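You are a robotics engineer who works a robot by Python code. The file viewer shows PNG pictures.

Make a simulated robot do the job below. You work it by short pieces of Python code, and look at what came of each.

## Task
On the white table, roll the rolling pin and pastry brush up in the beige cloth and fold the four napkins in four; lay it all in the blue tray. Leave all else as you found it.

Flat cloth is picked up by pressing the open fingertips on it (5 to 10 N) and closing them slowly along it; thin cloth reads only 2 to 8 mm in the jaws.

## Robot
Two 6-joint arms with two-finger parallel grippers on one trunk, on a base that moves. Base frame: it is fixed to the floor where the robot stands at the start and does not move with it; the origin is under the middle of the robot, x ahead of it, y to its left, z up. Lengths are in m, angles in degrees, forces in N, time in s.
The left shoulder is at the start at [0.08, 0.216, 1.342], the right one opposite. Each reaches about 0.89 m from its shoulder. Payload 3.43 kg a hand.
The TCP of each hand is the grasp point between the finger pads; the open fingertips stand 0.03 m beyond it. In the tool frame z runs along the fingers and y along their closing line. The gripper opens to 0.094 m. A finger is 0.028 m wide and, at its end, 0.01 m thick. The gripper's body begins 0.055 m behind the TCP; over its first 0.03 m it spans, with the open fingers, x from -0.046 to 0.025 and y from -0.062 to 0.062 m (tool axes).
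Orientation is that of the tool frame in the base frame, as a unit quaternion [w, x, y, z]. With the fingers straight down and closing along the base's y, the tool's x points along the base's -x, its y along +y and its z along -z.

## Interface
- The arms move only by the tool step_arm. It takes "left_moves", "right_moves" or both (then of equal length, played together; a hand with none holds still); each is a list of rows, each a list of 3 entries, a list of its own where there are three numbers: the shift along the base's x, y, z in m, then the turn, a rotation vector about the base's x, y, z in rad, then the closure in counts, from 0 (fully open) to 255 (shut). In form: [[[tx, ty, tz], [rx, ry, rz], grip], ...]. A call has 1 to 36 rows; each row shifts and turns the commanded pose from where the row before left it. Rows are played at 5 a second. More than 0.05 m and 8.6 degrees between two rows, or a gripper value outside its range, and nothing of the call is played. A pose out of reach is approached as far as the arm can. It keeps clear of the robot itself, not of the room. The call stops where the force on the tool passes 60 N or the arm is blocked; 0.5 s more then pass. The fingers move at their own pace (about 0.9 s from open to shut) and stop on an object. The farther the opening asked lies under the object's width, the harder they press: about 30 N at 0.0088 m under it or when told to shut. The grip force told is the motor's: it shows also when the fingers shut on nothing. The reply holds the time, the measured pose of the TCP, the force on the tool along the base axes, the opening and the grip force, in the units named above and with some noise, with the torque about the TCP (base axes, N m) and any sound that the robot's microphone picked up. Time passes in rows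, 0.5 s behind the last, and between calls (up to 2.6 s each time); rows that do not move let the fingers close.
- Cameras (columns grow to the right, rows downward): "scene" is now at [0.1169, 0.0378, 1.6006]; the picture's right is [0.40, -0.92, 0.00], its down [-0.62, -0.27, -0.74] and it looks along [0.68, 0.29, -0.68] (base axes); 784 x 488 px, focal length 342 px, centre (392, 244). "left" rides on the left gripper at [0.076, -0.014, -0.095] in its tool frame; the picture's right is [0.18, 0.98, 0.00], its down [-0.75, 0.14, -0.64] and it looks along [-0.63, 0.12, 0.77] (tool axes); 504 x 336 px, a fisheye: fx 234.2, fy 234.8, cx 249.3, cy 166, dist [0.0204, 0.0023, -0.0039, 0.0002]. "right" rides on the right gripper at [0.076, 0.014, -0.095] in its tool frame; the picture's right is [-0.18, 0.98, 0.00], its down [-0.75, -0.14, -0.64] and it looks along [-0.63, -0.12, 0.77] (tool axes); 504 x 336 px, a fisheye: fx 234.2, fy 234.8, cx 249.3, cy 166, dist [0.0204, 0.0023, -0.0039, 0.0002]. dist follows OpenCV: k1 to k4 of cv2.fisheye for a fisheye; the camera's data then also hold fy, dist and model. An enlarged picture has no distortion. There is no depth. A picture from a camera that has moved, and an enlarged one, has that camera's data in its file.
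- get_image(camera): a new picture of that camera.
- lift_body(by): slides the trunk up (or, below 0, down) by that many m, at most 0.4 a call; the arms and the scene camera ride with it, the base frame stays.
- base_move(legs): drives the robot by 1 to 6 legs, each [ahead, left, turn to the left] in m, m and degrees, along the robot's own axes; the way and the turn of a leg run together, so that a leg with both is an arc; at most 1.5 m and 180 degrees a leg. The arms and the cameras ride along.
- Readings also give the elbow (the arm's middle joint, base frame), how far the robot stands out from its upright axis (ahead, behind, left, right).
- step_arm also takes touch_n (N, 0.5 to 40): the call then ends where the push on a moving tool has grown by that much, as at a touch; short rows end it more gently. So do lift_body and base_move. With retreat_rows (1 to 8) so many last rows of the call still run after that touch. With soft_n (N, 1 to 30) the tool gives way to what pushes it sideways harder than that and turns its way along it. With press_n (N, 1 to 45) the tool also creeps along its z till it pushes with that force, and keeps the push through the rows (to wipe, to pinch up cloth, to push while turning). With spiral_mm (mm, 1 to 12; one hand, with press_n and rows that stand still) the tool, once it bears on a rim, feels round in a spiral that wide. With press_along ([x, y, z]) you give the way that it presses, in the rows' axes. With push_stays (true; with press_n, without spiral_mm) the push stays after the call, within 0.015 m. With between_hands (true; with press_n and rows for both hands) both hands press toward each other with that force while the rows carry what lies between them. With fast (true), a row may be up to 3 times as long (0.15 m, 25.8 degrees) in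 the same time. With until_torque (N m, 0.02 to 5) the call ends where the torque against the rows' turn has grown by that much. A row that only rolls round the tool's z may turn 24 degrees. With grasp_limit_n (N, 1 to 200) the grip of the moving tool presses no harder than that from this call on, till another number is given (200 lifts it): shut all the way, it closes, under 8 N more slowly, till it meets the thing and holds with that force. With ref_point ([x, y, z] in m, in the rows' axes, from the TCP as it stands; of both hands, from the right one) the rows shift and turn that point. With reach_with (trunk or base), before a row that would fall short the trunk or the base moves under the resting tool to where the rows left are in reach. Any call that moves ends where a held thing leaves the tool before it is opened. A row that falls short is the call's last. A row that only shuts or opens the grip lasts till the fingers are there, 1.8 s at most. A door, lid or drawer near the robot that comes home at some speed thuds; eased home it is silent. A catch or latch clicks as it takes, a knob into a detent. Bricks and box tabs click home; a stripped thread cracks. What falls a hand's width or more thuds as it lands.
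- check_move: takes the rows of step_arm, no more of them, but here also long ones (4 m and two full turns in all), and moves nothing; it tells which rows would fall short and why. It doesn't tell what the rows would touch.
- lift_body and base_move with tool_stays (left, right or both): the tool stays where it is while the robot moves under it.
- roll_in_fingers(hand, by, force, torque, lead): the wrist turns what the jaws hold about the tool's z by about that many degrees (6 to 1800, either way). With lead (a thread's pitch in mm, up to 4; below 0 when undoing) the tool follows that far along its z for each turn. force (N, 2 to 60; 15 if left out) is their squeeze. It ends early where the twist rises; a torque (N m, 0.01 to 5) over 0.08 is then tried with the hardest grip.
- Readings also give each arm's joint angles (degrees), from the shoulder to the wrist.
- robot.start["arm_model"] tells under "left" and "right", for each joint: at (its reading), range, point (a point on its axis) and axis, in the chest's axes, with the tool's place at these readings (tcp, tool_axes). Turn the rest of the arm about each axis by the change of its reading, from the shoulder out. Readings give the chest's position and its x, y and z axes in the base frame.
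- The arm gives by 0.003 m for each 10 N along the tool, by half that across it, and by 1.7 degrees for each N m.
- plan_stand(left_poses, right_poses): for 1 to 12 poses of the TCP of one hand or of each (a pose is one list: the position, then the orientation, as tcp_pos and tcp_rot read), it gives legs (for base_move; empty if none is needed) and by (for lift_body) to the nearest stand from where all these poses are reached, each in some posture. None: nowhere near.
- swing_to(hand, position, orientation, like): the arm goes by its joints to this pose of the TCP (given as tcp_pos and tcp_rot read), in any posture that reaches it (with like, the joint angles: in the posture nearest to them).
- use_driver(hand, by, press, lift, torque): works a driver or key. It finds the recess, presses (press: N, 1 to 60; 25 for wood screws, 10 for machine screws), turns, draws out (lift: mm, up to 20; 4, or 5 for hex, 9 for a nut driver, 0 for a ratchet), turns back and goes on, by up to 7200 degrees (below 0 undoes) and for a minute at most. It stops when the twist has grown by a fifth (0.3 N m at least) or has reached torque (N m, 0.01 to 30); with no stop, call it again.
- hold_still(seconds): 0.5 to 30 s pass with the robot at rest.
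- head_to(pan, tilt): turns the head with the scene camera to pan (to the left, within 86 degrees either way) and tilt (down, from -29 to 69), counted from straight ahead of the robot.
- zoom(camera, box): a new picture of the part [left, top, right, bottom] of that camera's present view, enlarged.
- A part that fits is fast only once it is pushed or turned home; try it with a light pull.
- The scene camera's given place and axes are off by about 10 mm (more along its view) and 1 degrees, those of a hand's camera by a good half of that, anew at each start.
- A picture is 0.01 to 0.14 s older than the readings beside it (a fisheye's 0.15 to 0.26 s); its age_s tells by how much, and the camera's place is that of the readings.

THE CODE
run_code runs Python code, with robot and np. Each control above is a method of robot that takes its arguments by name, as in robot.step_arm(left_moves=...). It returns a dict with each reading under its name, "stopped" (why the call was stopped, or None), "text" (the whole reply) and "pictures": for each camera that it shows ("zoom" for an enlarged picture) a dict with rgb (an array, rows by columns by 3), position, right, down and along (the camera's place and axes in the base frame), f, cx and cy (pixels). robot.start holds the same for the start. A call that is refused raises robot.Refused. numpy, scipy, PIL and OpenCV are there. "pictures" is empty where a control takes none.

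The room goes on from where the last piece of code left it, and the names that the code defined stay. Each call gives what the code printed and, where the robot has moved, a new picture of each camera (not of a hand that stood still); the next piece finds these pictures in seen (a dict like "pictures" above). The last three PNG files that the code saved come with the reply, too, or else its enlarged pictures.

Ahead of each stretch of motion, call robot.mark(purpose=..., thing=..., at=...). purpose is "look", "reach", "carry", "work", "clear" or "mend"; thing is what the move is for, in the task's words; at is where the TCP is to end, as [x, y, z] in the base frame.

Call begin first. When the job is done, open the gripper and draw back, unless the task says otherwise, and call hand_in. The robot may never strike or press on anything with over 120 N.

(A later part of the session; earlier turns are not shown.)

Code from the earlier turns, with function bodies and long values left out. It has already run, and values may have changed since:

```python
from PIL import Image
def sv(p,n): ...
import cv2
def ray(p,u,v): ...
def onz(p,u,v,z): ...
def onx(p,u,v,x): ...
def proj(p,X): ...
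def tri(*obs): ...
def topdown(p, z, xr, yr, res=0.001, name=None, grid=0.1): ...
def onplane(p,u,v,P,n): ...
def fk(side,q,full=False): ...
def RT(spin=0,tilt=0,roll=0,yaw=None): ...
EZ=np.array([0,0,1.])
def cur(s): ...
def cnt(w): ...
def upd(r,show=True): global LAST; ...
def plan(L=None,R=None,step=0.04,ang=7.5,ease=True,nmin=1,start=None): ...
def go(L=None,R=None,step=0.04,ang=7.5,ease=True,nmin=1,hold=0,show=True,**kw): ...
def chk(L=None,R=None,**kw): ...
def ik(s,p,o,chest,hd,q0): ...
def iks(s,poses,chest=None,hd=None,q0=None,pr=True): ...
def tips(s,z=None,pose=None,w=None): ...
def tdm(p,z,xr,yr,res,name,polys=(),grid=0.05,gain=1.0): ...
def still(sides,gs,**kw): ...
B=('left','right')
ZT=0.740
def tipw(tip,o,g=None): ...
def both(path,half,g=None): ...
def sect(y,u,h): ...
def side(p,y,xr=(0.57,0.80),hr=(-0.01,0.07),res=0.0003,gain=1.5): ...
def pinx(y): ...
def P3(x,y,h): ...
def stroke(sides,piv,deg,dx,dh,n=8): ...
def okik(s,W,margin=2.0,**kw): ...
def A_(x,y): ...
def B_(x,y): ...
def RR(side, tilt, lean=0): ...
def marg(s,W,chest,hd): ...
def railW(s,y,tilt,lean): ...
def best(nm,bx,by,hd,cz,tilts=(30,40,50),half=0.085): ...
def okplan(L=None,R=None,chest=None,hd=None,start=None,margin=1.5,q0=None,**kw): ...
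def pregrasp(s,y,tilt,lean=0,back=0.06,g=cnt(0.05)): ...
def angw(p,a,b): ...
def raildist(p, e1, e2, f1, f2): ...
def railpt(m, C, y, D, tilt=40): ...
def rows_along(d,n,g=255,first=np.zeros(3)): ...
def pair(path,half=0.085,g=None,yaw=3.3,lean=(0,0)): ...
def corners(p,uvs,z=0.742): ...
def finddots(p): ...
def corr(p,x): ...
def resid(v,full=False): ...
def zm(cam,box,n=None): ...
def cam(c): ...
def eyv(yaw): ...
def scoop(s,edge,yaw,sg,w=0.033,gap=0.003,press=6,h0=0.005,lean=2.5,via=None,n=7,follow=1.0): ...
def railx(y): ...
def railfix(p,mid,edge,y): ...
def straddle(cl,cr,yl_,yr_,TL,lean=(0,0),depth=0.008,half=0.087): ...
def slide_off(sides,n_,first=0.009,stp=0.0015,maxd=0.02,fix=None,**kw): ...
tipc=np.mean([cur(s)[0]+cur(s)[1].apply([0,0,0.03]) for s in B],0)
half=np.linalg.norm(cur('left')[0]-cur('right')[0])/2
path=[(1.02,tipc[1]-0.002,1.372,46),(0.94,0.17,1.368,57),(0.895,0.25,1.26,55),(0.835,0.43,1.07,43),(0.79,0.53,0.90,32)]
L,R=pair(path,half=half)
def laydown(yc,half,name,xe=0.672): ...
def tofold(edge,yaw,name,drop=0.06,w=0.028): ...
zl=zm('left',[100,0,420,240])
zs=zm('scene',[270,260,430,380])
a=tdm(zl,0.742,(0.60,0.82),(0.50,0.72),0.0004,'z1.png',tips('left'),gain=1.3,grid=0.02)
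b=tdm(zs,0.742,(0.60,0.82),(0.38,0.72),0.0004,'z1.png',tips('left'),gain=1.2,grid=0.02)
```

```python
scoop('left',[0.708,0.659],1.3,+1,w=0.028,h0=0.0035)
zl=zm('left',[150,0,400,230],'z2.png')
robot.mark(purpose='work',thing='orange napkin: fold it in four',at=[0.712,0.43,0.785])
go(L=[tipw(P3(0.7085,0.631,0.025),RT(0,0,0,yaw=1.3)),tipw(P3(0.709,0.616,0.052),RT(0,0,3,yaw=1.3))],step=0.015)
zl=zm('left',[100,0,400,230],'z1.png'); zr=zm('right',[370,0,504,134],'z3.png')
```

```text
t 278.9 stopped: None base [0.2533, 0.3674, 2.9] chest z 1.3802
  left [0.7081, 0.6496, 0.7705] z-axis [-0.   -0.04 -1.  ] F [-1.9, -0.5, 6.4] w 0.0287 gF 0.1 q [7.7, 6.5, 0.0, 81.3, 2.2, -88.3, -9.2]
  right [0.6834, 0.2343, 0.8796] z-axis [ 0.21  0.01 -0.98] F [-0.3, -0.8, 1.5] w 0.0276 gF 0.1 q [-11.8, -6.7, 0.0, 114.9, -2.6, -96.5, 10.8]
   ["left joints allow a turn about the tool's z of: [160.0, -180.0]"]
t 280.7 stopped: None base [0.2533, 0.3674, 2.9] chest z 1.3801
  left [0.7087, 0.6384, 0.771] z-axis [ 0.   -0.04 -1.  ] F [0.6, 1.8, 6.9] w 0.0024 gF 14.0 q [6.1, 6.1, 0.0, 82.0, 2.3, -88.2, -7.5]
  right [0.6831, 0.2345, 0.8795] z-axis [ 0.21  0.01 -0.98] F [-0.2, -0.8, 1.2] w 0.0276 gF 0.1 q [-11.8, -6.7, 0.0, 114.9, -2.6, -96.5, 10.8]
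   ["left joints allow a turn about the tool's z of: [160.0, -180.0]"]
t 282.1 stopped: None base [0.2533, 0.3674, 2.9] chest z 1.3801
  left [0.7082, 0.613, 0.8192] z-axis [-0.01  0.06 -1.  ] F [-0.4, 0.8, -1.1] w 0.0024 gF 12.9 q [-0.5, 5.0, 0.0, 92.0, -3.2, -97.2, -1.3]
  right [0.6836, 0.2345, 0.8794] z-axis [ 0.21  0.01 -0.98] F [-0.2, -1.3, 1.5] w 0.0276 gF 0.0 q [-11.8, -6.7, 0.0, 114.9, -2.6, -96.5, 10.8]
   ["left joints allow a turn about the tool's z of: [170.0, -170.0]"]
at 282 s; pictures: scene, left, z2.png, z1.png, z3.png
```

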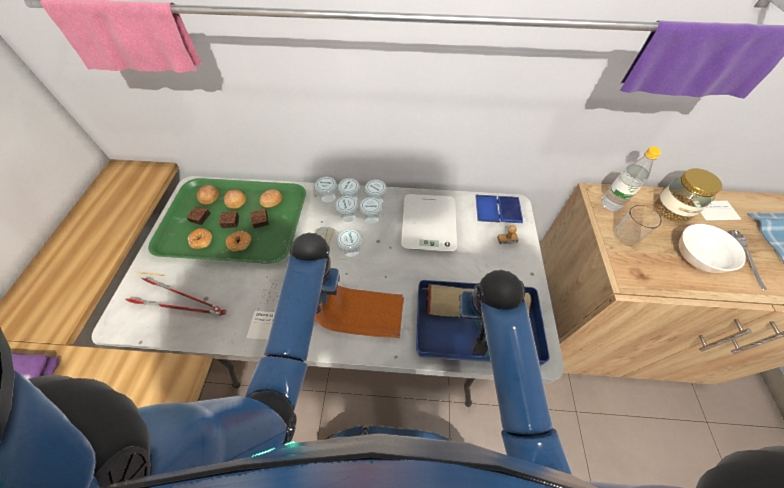

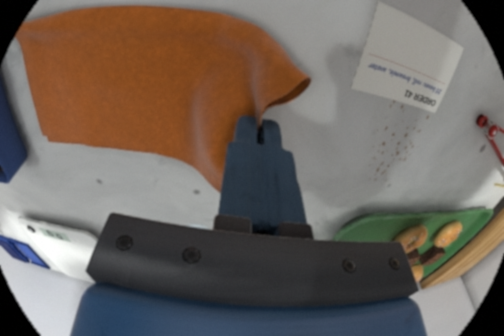

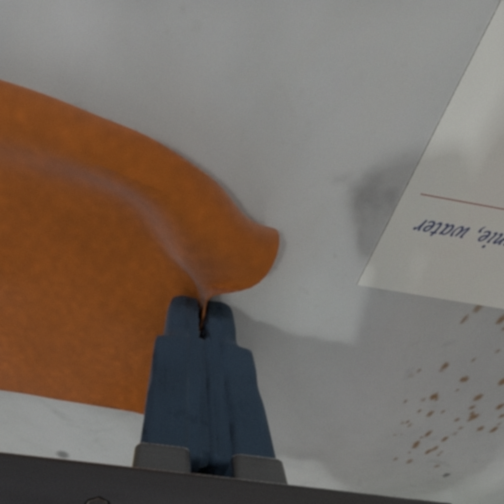

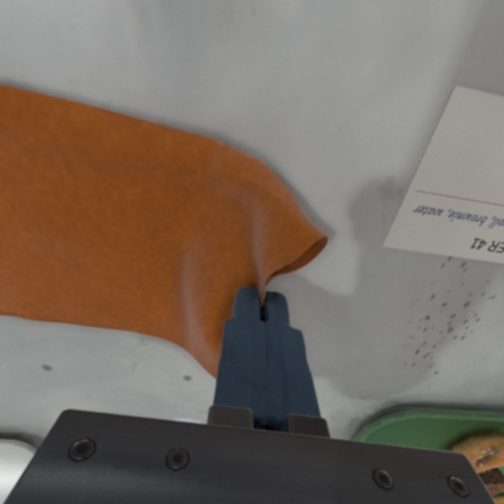

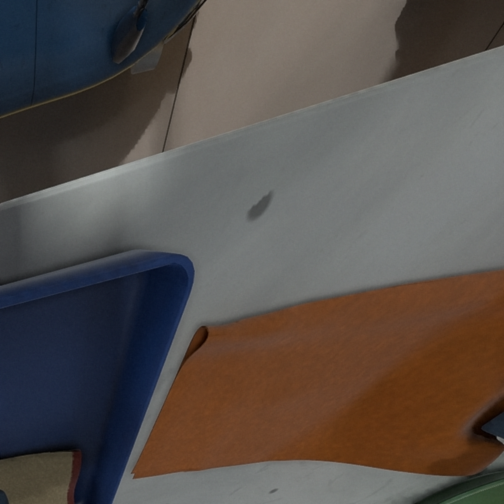

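```python
def arc(mid,yaw,aend,yaw2=None):
    mid=np.r_[mid[:2],ZT]; ey=eyv(yaw); y2=yaw if yaw2 is None else yaw2
    L=[tipw(mid+ey*a+EZ*h,RT(0,0,ro,yaw=yaw+(y2-yaw)*f),255) for a,h,ro,f in [(0.05,0.08,6,.3),(0.0,0.091,10,.5),(-0.055,0.073,14,.7),(aend+0.011,0.04,18,.9),(aend,0.015,20,1)]]
    assert okplan(L,None,step=0.02); go(L=L,step=0.02)
arc([0.7105,0.531],1.2,-0.096)
zl=zm('left',[150,0,450,230],'z1.png')
tdm(zl,0.746,(0.60,0.82),(0.37,0.60),0.0004,'z3.png',tips('left'),gain=1.3,grid=0.02);
```

```text
left rows 13 min margin 9.3 at row 6 [0.711 0.518 0.86 ] [ -18.    8.   95.  -10. -106.   14.] max joint step 6
t 285.2 stopped: None base [0.2533, 0.3674, 2.9] chest z 1.3801
  left [0.7125, 0.4245, 0.7833] z-axis [-0.01  0.34 -0.94] F [1.1, 0.9, 1.5] w 0.0024 gF 13.5 q [-33.4, 17.3, 0.0, 66.9, -16.9, -94.9, 31.8]
  right [0.6837, 0.2345, 0.8792] z-axis [ 0.21  0.01 -0.98] F [-0.2, -1.2, 1.5] w 0.0276 gF 0.0 q [-11.8, -6.7, 0.0, 114.9, -2.6, -96.5, 10.8]
   ["left joints allow a turn about the tool's z of: [200.0, -140.0]"]
at 285 s; pictures: scene, left, z1.png, z3.png
```

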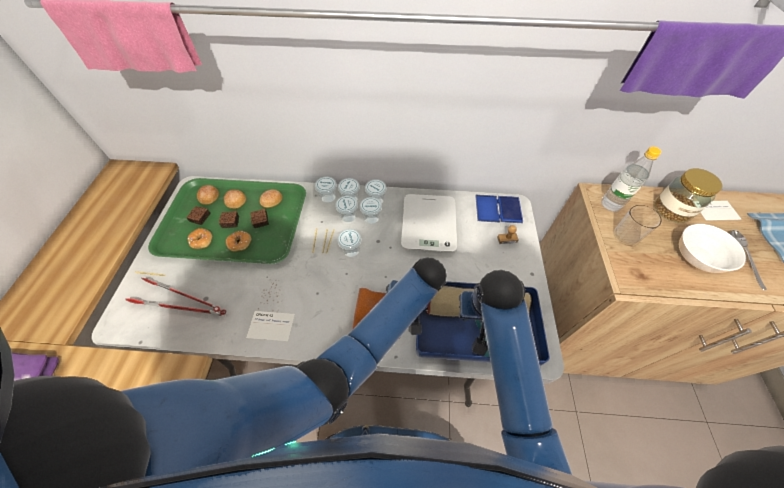

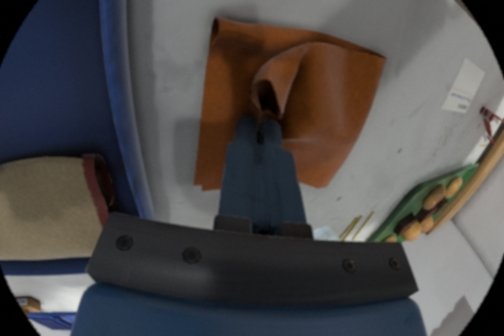

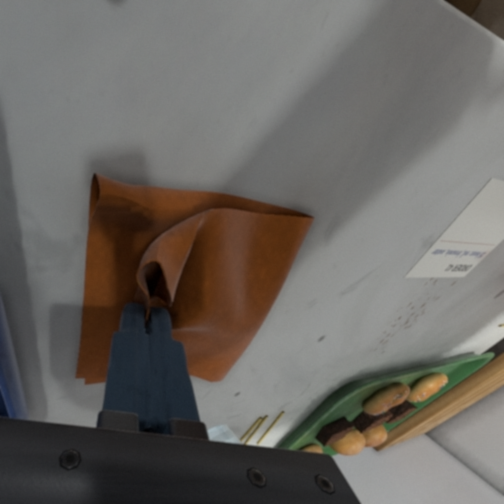

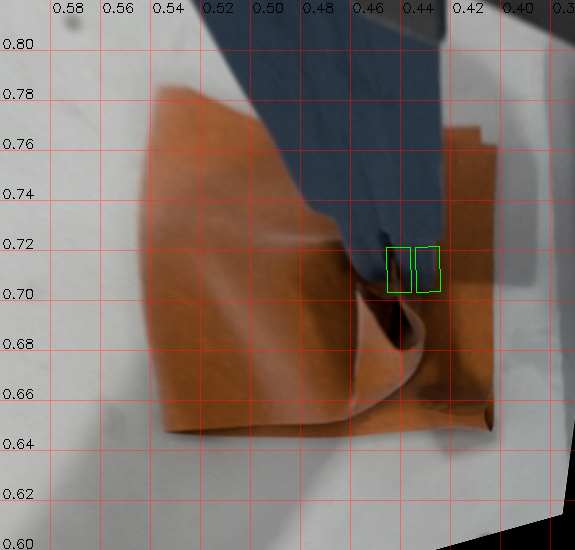

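```python
def letgo(mid,yaw,a0,name):
    mid=np.r_[mid[:2],ZT]; ey=eyv(yaw); g=cnt(0.018)
    robot.mark(purpose='clear',thing=name,at=[0.73,0.70,0.90])
    still(['left'],[g])
    L=[tipw(mid+ey*a+EZ*h,RT(0,0,ro,yaw=yaw),g) for a,h,ro in [(a0-0.017,0.0145,16),(a0-0.031,0.018,10)]]
    L2=[tipw(mid+ey*(a0-0.028)+EZ*0.06,RT(0,3,4),g),tipw(P3(0.72,0.53,0.10),RT(-25,8,0),g),tipw(P3(0.74,0.71,0.13),RT(-60,14,0),cnt(0.03))]
    assert okplan(L+L2,None)
    go(L=L,step=0.01,show=False); go(L=L2)
go(L=[tipw(np.array([0.7105,0.531,ZT])+eyv(1.2)*-0.106+EZ*0.015,RT(0,0,20,yaw=1.2),255)],step=0.006,show=False)
letgo([0.7105,0.531],1.2,-0.106,'orange napkin')
zs=zm('scene',[320,265,440,345],'z2.png'); zr=zm('right',[370,0,504,134],'z1.png')
tdm(zs,0.746,(0.60,0.82),(0.34,0.60),0.0004,'z3.png',gain=1.2,grid=0.02);
```

```text
t 286.7 stopped: None base [0.2533, 0.3674, 2.9] chest z 1.3801
  left [0.7134, 0.4145, 0.7828] z-axis [-0.01  0.34 -0.94] F [-0.3, 0.6, -0.7] w 0.0182 gF 0.0 q [-34.4, 18.4, 0.0, 65.2, -16.7, -94.5, 32.9]
  right [0.6836, 0.2345, 0.8793] z-axis [ 0.21  0.01 -0.98] F [-0.3, -1.4, 1.6] w 0.0276 gF 0.1 q [-11.8, -6.7, 0.0, 114.9, -2.6, -96.5, 10.8]
   ["left joints allow a turn about the tool's z of: [200.0, -140.0]"]
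   left rows 12 min margin 16.6 at row 5 [0.713 0.459 0.857] [-23.   6.  97.  -4. -98.   8.] max joint step 14
t 290.9 stopped: None base [0.2533, 0.3674, 2.9] chest z 1.3801
  left [0.7331, 0.7099, 0.8994] z-axis [ 0.24  0.01 -0.97] F [-0.5, -1.7, -1.3] w 0.0283 gF 0.0 q [15.8, 5.5, 0.0, 104.9, 3.8, -97.1, -74.7]
  right [0.6836, 0.2344, 0.8792] z-axis [ 0.21  0.01 -0.98] F [-1.3, -1.6, 0.2] w 0.0276 gF 0.0 q [-11.8, -6.7, 0.0, 114.9, -2.6, -96.5, 10.8]
   ["left joints allow a turn about the tool's z of: [90.0, -240.0]"]
at 291 s; pictures: scene, left, z2.png, z1.png, z3.png
```

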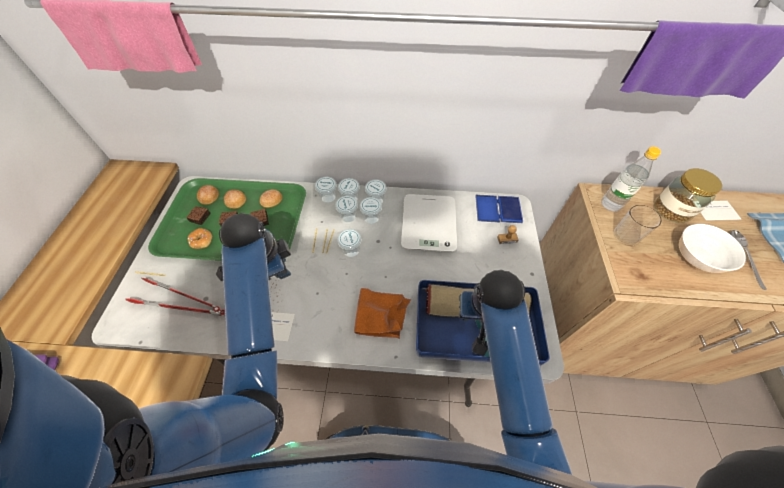

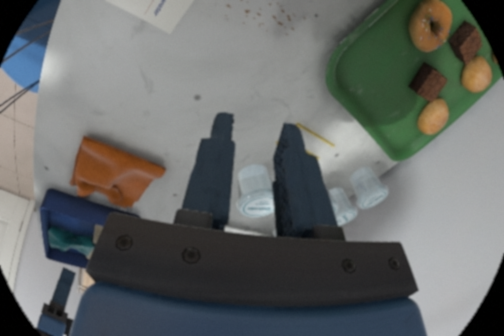

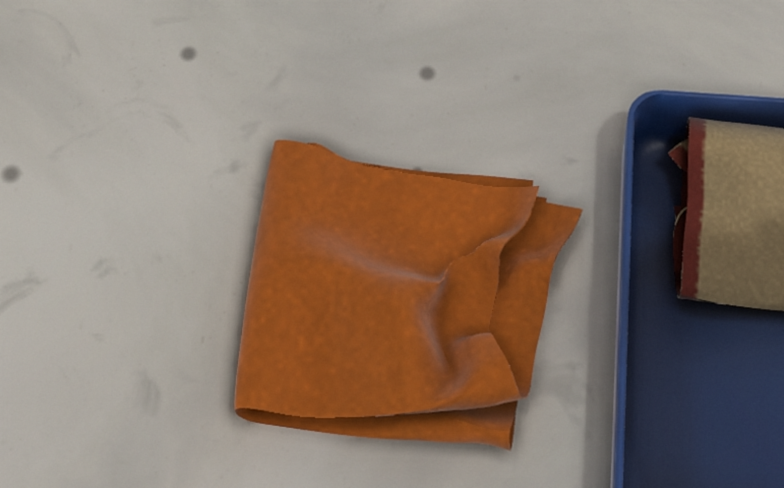

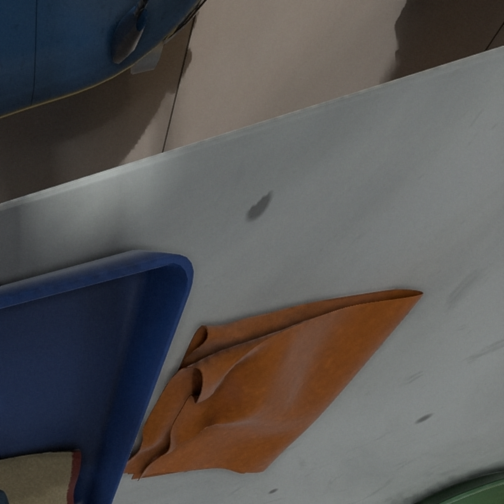

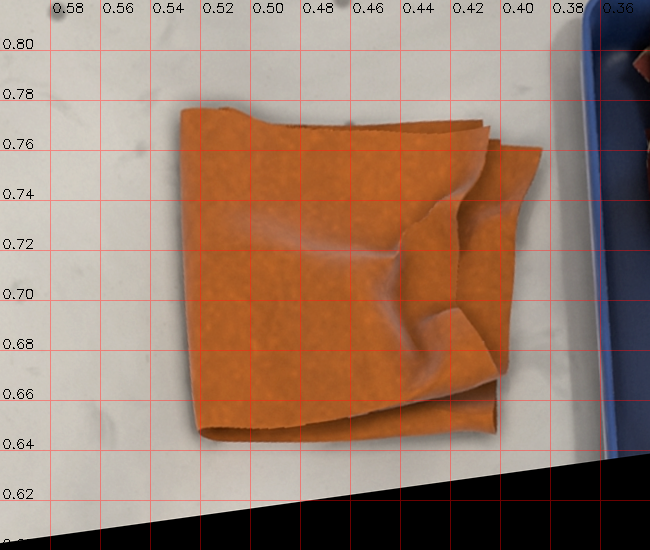

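```python
p=cam('scene')
sv(p,'scene.png') if False else None
```

```text
at 291 s; pictures: none, as the robot has not moved
```

```python
p1=zm('scene',[320,265,440,345],'z1.png')
p2=zm('scene',[405,265,565,375],'z2.png')
```

```text
at 291 s; pictures: z1.png, z2.png
```

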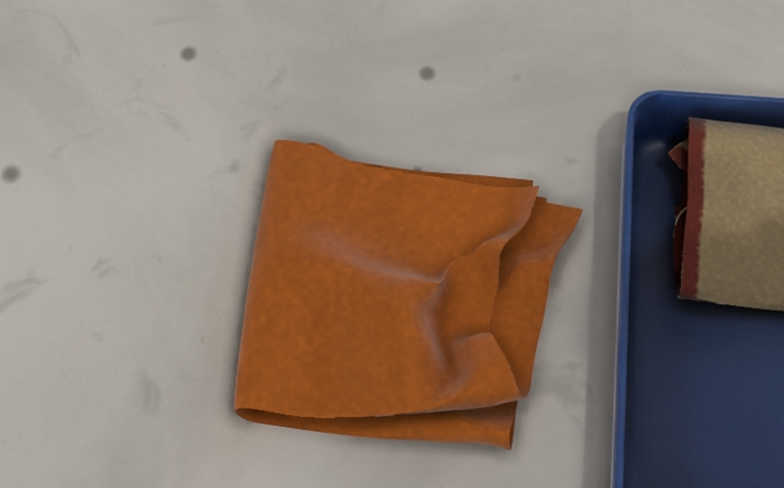

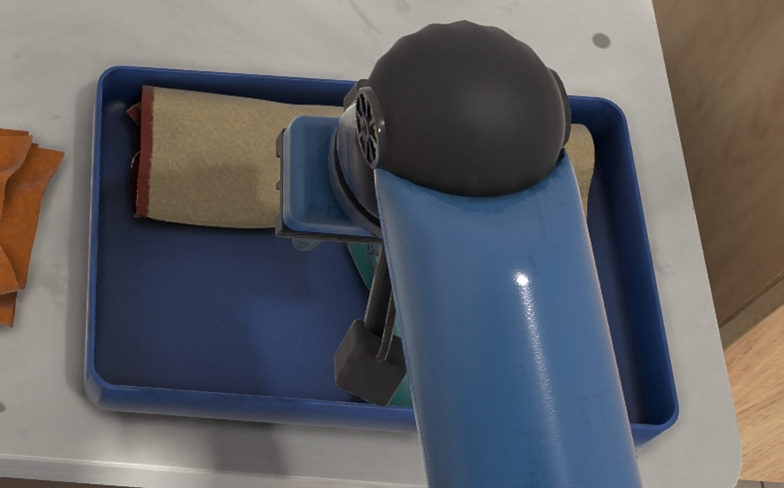

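```python
p=zm('scene',[300,250,520,387])
tdm(p,ZT+0.004,(0.58,0.86),(0.15,0.58),0.0005,'td.png',gain=1.2)
print(cur('right'),cur('left'))
```

```text
(array([0.6836, 0.2344, 0.8792]), Rotation.from_matrix(array([[-0.9764, -0.0559,  0.2087],
                            [-0.0555,  0.9984,  0.0079],
                            [-0.2088, -0.0039, -0.9779]]))) (array([0.7331, 0.7099, 0.8994]), Rotation.from_matrix(array([[-0.5292,  0.8143,  0.2385],
                            [ 0.8398,  0.5427,  0.0105],
                            [-0.1209,  0.2059, -0.9711]])))
at 291 s; pictures: td.png
```

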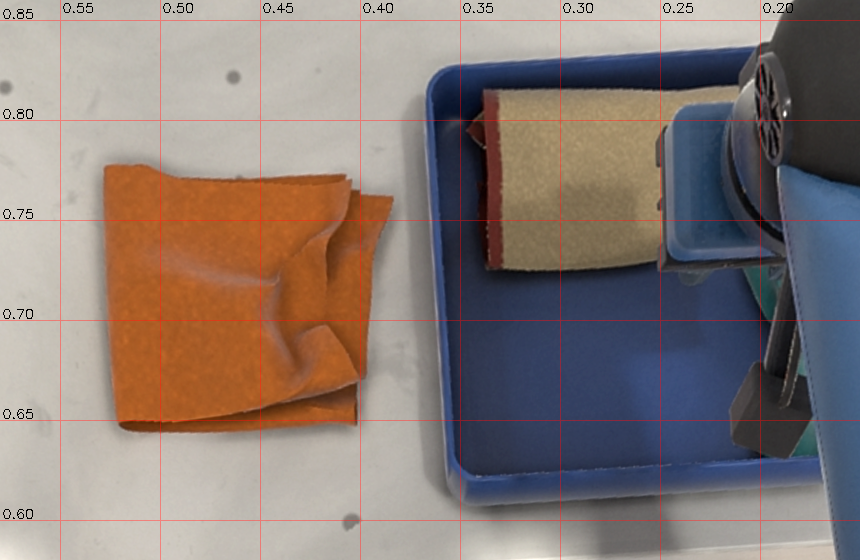

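```python
fm=np.array([0.711,0.525]); yw=3.0; w=0.026; g=cnt(w+0.001)
c=np.r_[fm,ZT]+eyv(yw)*(0.004-w/2)
R=[tipw(P3(0.70,0.42,0.095),RT(0,6,0),g),tipw(c+EZ*0.04,RT(0,0,-2.5,yaw=yw),g)]
robot.mark(purpose='reach',thing='orange napkin, folded: its fold',at=[c[0],c[1],0.771])
assert okplan(None,R)
go(R=R,show=False)
scoop('right',fm,yw,+1,w=w,gap=0.004)
```

```text
right rows 9 min margin 15.7 at row 4 [0.692 0.368 0.872] [-30.   5. 101.  -4. -99.  29.] max joint step 14
t 295.7 stopped: None base [0.2533, 0.3674, 2.9] chest z 1.3802
  left [0.7327, 0.7097, 0.8996] z-axis [ 0.24  0.01 -0.97] F [0.2, -0.8, -1.1] w 0.0283 gF 0.1 q [15.7, 5.4, 0.0, 104.9, 3.7, -97.0, -74.6]
  right [0.7116, 0.517, 0.7708] z-axis [ 0.   -0.05 -1.  ] F [-1.3, -1.1, 6.3] w 0.0276 gF 0.1 q [-42.4, 32.6, 0.0, 42.1, -1.9, -76.6, 42.7]
   ["right joints allow a turn about the tool's z of: [130.0, -210.0]"]
t 297.6 stopped: None base [0.2533, 0.3674, 2.9] chest z 1.3801
  left [0.7326, 0.7098, 0.8995] z-axis [ 0.24  0.01 -0.97] F [0.4, -0.1, -0.6] w 0.0283 gF 0.1 q [15.7, 5.4, 0.0, 104.9, 3.7, -97.0, -74.6]
  right [0.7121, 0.5063, 0.7713] z-axis [-0.   -0.04 -1.  ] F [0.0, -0.6, 5.4] w 0.0101 gF 29.9 q [-41.4, 30.5, 0.0, 45.9, -1.6, -78.2, 41.6]
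   ["right joints allow a turn about the tool's z of: [130.0, -210.0]"]
at 298 s; pictures: scene, right
```

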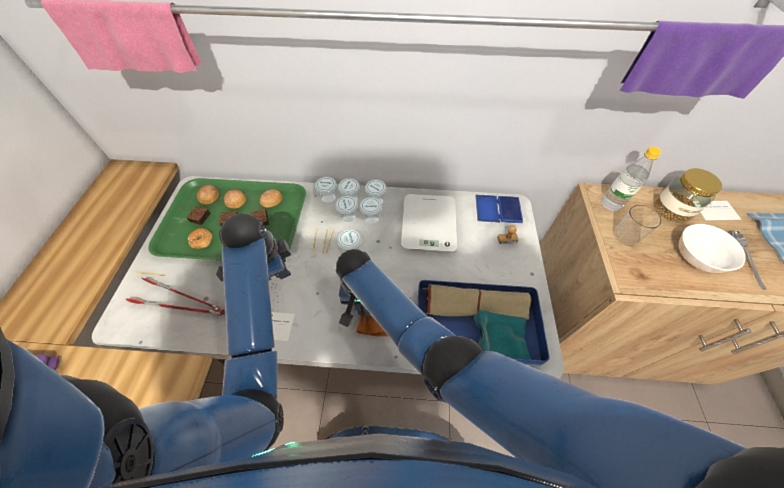

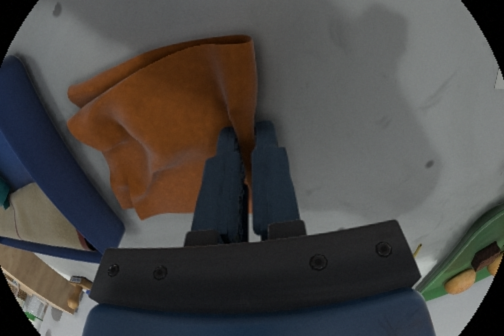

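```python
robot.mark(purpose='carry',thing='orange napkin, folded',at=[0.683,0.24,0.79])
R=[tipw(P3(0.711,0.497,0.04),RT(0,2,-1),255),tipw(P3(0.706,0.47,0.11),RT(0,5,0),255),tipw(P3(0.695,0.42,0.185),RT(0,8,2),255)]
assert okplan(None,R,step=0.025)
go(R=R,step=0.025)
p=zm('scene',[320,250,520,375],'z1.png')
```

```text
right rows 10 min margin 3.4 at row 10 [0.691 0.419 0.955] [ -36.   12.  107.   -3. -112.   34.] max joint step 10
t 300.6 stopped: None base [0.2533, 0.3674, 2.9] chest z 1.3801
  left [0.733, 0.7098, 0.8993] z-axis [ 0.24  0.01 -0.97] F [0.4, 0.2, -1.8] w 0.0283 gF 0.2 q [15.7, 5.4, 0.0, 104.9, 3.7, -97.0, -74.6]
  right [0.6918, 0.4184, 0.9516] z-axis [ 0.14  0.04 -0.99] F [-0.9, -0.4, -0.2] w 0.0098 gF 28.8 q [-35.7, 12.3, 0.0, 106.6, -3.4, -111.2, 34.0]
   ["right joints allow a turn about the tool's z of: [130.0, -200.0]"]
at 301 s; pictures: scene, right, z1.png
```

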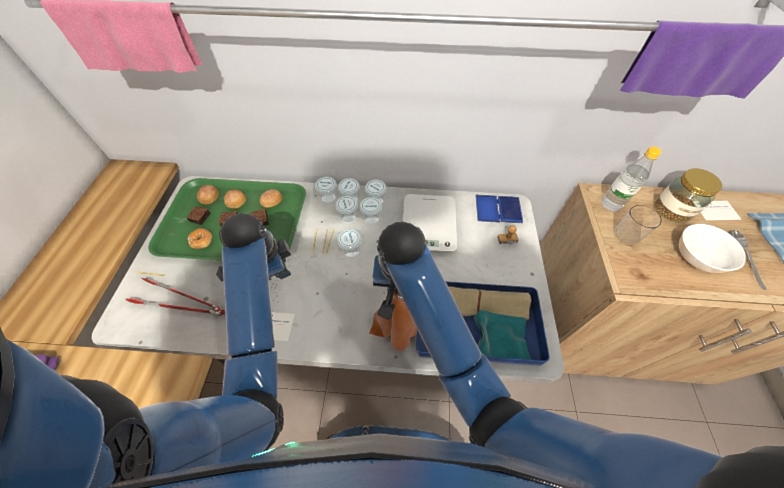

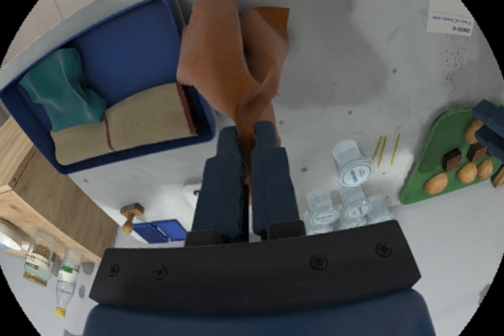

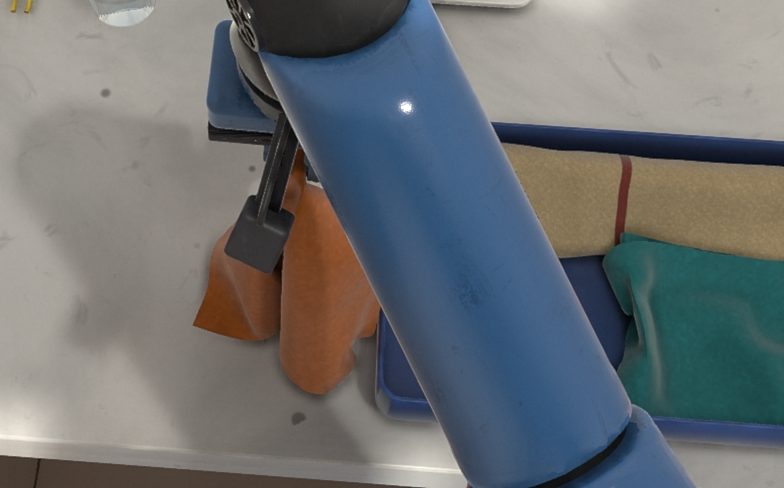

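```python
pr=zm('right',[140,0,340,150],'z1.png')
pl=cam('left'); sv(pl,'z2.png')
ps=zm('scene',[350,280,440,360],'z3.png')
```

```text
at 302 s; pictures: z1.png, z2.png, z3.png
```

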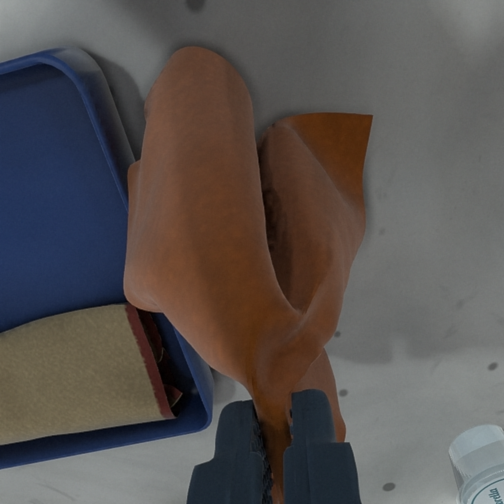

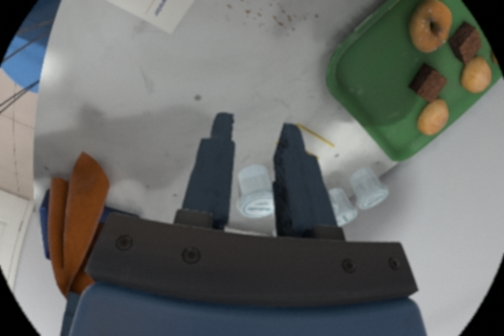

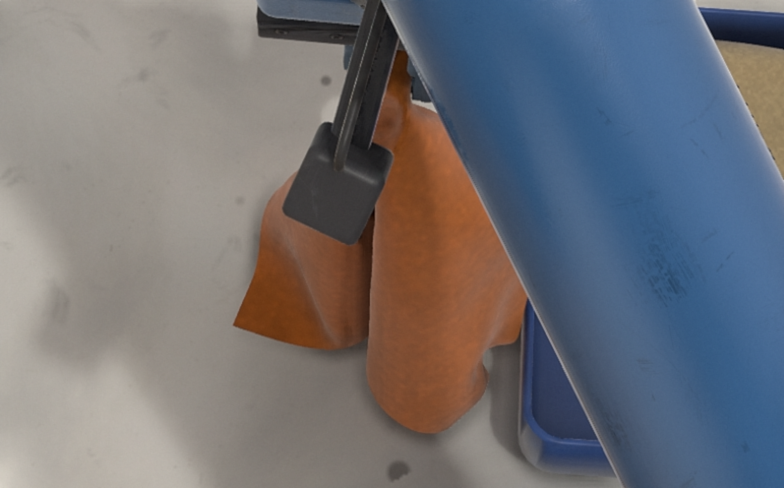

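```python
pl=zm('left',[0,130,190,320],'z2.png')
print(tips('right'))
```

```text
[array([[0.7051, 0.4152, 0.923 ],
       [0.6873, 0.4142, 0.9205],
       [0.6878, 0.4043, 0.9202],
       [0.7056, 0.4052, 0.9227]]), array([[0.7045, 0.4249, 0.9233],
       [0.6867, 0.424 , 0.9208],
       [0.6862, 0.434 , 0.9211],
       [0.704 , 0.4349, 0.9236]])]
at 302 s; pictures: z2.png
```

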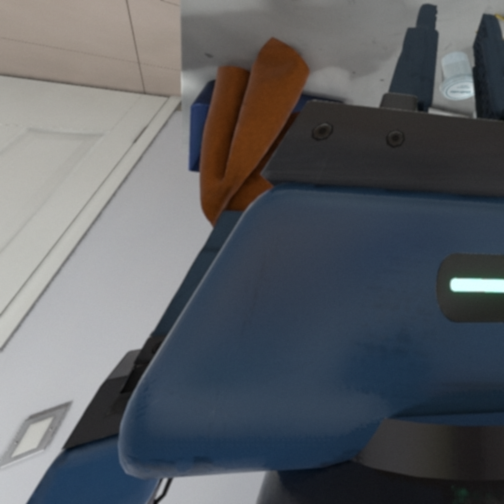

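```python
print(tri((ps,234,325),(pr,373,115),(pl,273,38)))
print(tri((ps,234,325),(pr,373,115)))
print(tri((ps,425,432),(pr,190,46)))
print(tri((ps,425,432),(pr,190,46),(pl,220,67)))
print(tri((ps,345,349),(pr,285,118)))
print(tri((ps,517,342),(pr,133,163)))
```

```text
(array([0.6522, 0.4827, 0.7415]), array([0.0004, 0.0002, 0.0006]))
(array([0.652 , 0.4828, 0.741 ]), array([0.0001, 0.0001]))
(array([0.6157, 0.3972, 0.745 ]), array([0.0017, 0.0017]))
(array([0.615 , 0.3973, 0.7485]), array([0.0018, 0.0018, 0.0002]))
(array([0.6468, 0.436 , 0.7444]), array([0.0023, 0.0023]))
(array([0.6507, 0.3626, 0.7683]), array([0.0011, 0.0011]))
at 302 s; pictures: none, as the robot has not moved
```

```python
def enh(p,n,g=1.6,sz=None):
    im=np.clip(p['rgb'].astype(float)*g,0,255).astype(np.uint8)
    if sz: im=cv2.resize(im,None,fx=sz,fy=sz,interpolation=cv2.INTER_CUBIC)
    Image.fromarray(im).save(n)
pr2=zm('right',[170,0,310,140]); enh(pr2,'z1.png',1.9,2)
pl2=zm('left',[15,140,175,300]); enh(pl2,'z2.png',2.0,2)
ps2=zm('scene',[330,275,460,356]); enh(ps2,'z3.png',1.4,1.5)
```

```text
at 302 s; pictures: z1.png, z2.png, z3.png
```

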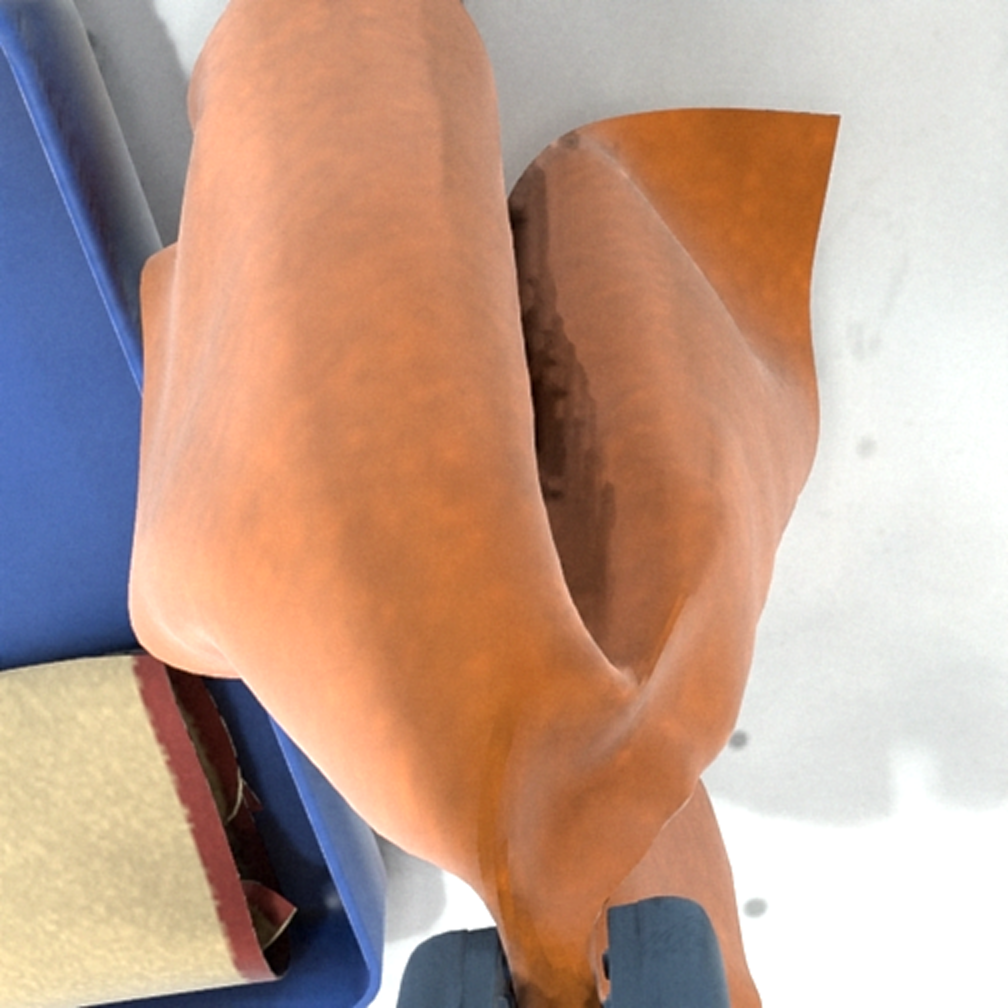

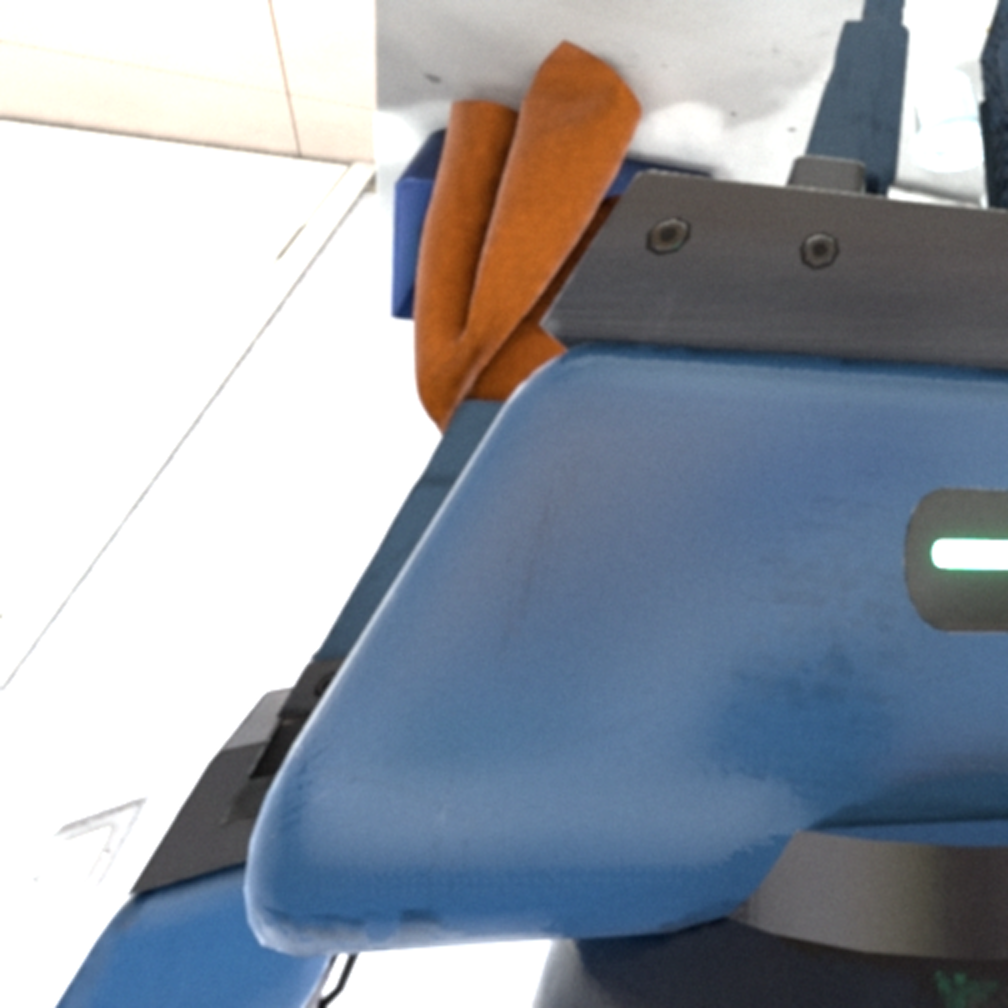

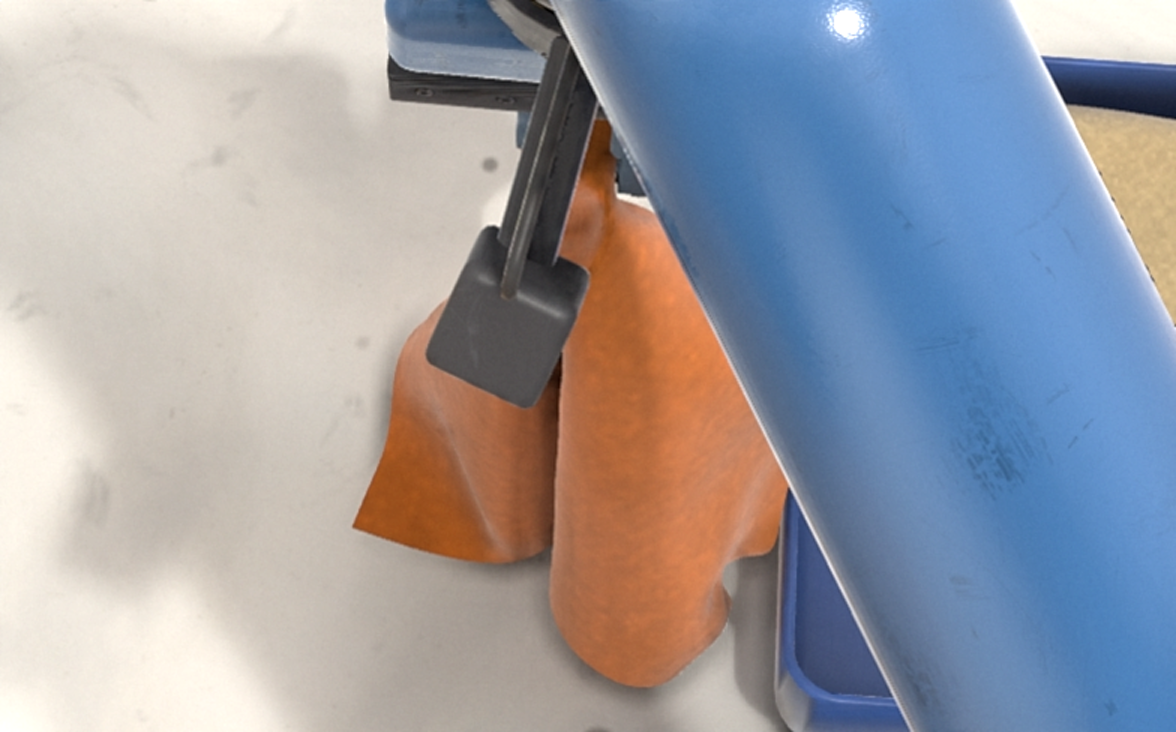

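```python
robot.mark(purpose='mend',thing='orange napkin: came unfolded, lift it clear to spread it',at=[0.66,0.50,1.01])
R=[tipw(P3(0.685,0.46,0.225),RT(0,17,0),255),tipw(P3(0.672,0.515,0.245),RT(0,24,0),255)]
assert okplan(None,R,step=0.025)
go(R=R,step=0.025,hold=2)
ps=zm('scene',[290,260,450,360],'z1.png')
pl=zm('left',[0,130,200,330],'z2.png')
pr=zm('right',[150,0,350,200],'z3.png')
```

```text
right rows 6 min margin 2.6 at row 2 [0.683 0.441 0.98 ] [ -41.   13.  110.   -9. -112.   37.] max joint step 4
t 303.5 stopped: None base [0.2533, 0.3674, 2.9] chest z 1.3801
  left [0.7331, 0.7097, 0.8993] z-axis [ 0.24  0.01 -0.97] F [0.3, 0.2, -1.9] w 0.0283 gF 0.0 q [15.7, 5.4, 0.0, 104.9, 3.7, -97.0, -74.6]
  right [0.6601, 0.5141, 1.013] z-axis [ 0.41  0.03 -0.91] F [-0.3, -1.0, 0.8] w 0.0098 gF 29.7 q [-53.8, 17.4, 0.0, 108.2, -20.3, -109.4, 44.2]
   ["right joints allow a turn about the tool's z of: [120.0, -210.0]"]
at 306 s; pictures: scene, right, z1.png, z2.png, z3.png
```

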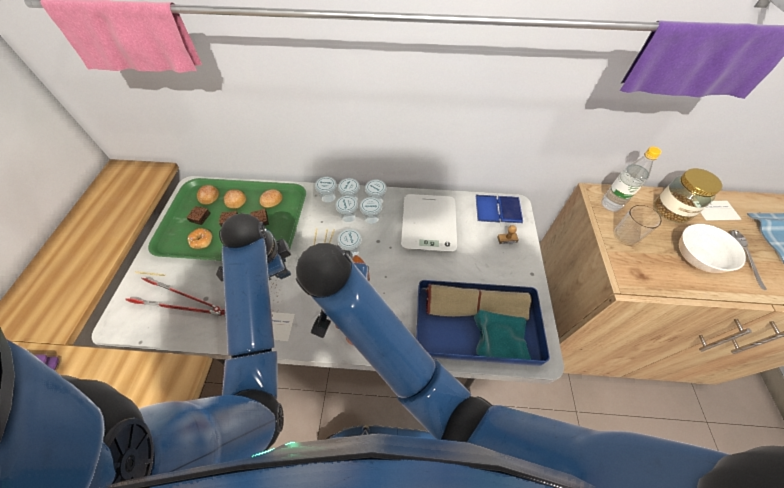

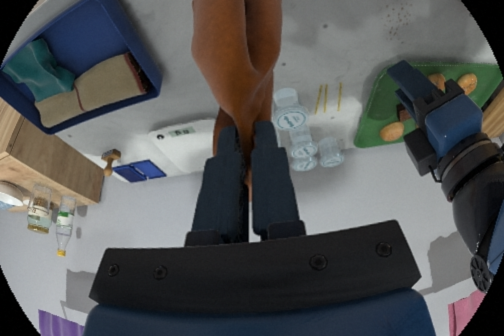

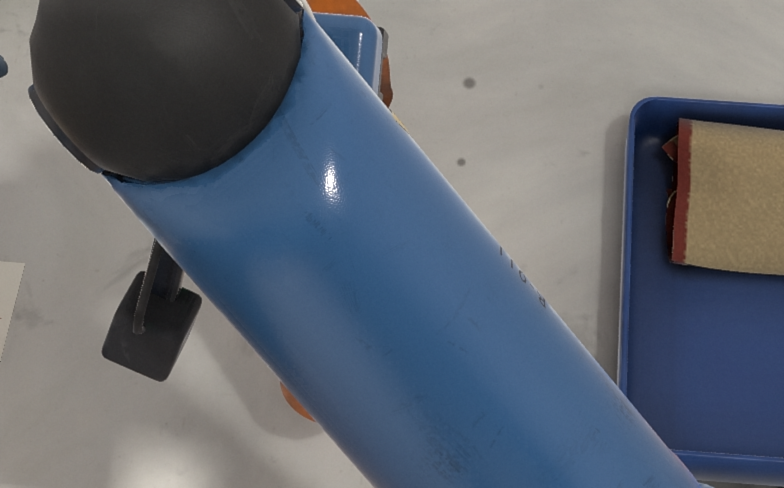

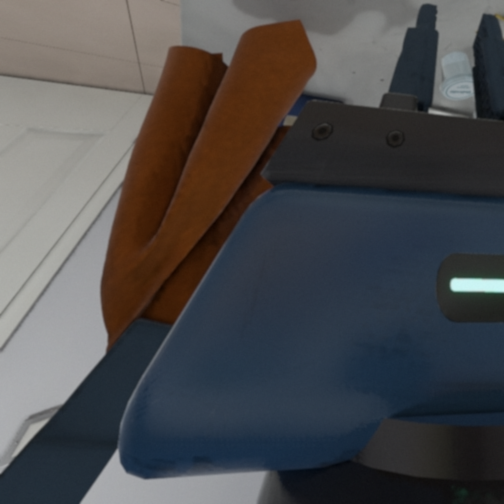

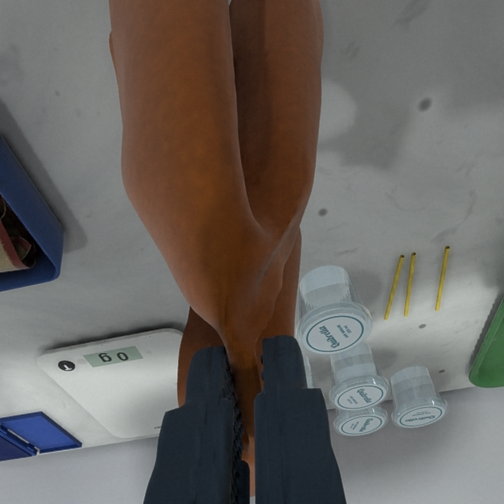

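```python
robot.mark(purpose='mend',thing='orange napkin: draw it out on the table with two corners free',at=[0.79,0.52,0.80])
R=[tipw(P3(0.69,0.517,0.215),RT(0,22,0),255),tipw(P3(0.735,0.52,0.175),RT(0,18,0),255),tipw(P3(0.785,0.52,0.12),RT(0,14,0),255),tipw(P3(0.81,0.52,0.04),RT(0,14,0),255)]
assert okplan(None,R,step=0.025)
go(R=R,step=0.025)
pr=zm('right',[130,0,370,240],'z3.png')
ps=zm('scene',[290,260,450,360],'z1.png')
```

```text
right rows 12 min margin 7.2 at row 1 [0.666 0.515 1.002] [ -53.   17.  106.  -19. -108.   44.] max joint step 8
t 309.4 stopped: None base [0.2533, 0.3674, 2.9] chest z 1.3801
  left [0.733, 0.7099, 0.8993] z-axis [ 0.24  0.01 -0.97] F [0.5, 0.3, -1.8] w 0.0283 gF 0.1 q [15.7, 5.4, 0.0, 104.9, 3.7, -97.0, -74.6]
  right [0.8022, 0.52, 0.8084] z-axis [ 0.25  0.01 -0.97] F [0.3, -2.7, 1.5] w 0.0098 gF 29.0 q [-38.7, 35.9, 0.0, 42.3, -9.6, -67.4, 41.1]
   ["right joints allow a turn about the tool's z of: [130.0, -210.0]"]
at 309 s; pictures: scene, right, z3.png, z1.png
```

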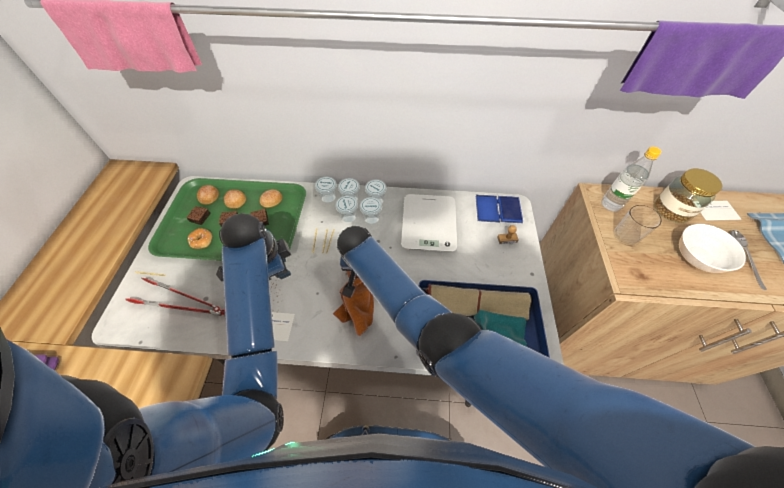

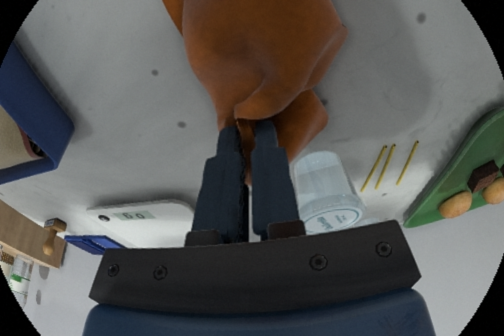

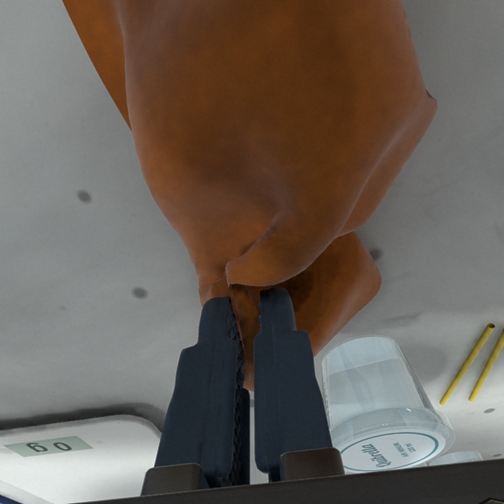

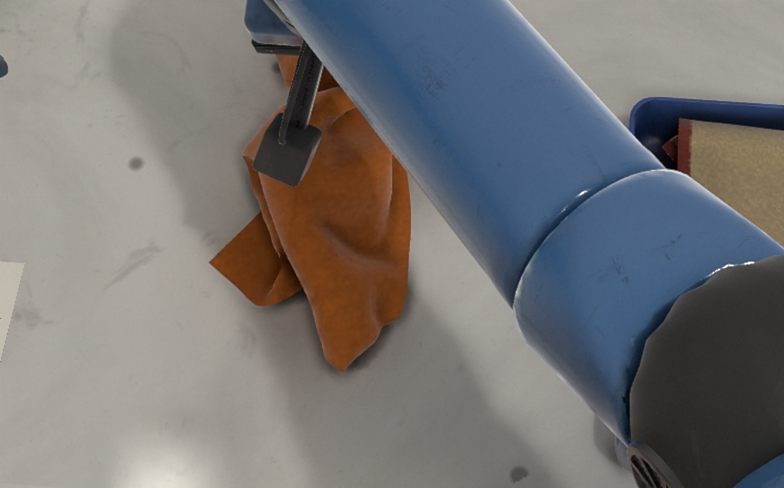

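```python
robot.mark(purpose='mend',thing='orange napkin: let go and draw back',at=[0.70,0.30,0.90])
g=cnt(0.03)
still(['right'],[g])
R=[tipw(P3(0.80,0.518,0.085),RT(0,14,0),g),tipw(P3(0.76,0.44,0.125),RT(15,14,0),g),tipw(P3(0.71,0.30,0.135),RT(40,14,0),g)]
assert okplan(None,R,step=0.035)
go(R=R,step=0.035)
ps=zm('scene',[300,255,420,345],'z1.png'); enh(ps,'z1.png',1.4,1.5)
tdm(ps,ZT+0.002,(0.58,0.88),(0.40,0.68),0.0004,'td.png',gain=1.4)
pl=zm('left',[20,40,220,240],'z2.png')
```

```text
t 310.1 stopped: None base [0.2533, 0.3674, 2.9] chest z 1.3801
  left [0.733, 0.7099, 0.8993] z-axis [ 0.24  0.01 -0.97] F [0.5, 0.1, -1.9] w 0.0283 gF 0.0 q [15.7, 5.4, 0.0, 104.9, 3.7, -97.0, -74.6]
  right [0.8024, 0.5197, 0.8086] z-axis [ 0.25  0.01 -0.97] F [1.1, -2.4, 0.2] w 0.0297 gF 0.0 q [-38.7, 35.9, 0.0, 42.4, -9.6, -67.4, 41.1]
   ["right joints allow a turn about the tool's z of: [130.0, -210.0]"]
   right rows 10 min margin 15.9 at row 10 [0.703 0.3   0.904] [-22.  -1. 113.  -5. -99. -20.] max joint step 11
t 312.5 stopped: None base [0.2533, 0.3674, 2.9] chest z 1.3801
  left [0.7328, 0.7097, 0.8995] z-axis [ 0.24  0.01 -0.97] F [-1.1, 0.6, -0.4] w 0.0283 gF 0.1 q [15.7, 5.4, 0.0, 104.9, 3.7, -97.0, -74.6]
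  right [0.7018, 0.2985, 0.9042] z-axis [ 0.24  0.01 -0.97] F [0.9, -1.9, 1.5] w 0.0297 gF 0.0 q [-21.7, -0.9, 0.0, 113.1, -5.3, -99.1, -19.6]
   ["right joints allow a turn about the tool's z of: [190.0, -150.0]"]
at 313 s; pictures: scene, right, z1.png, td.png, z2.png
```

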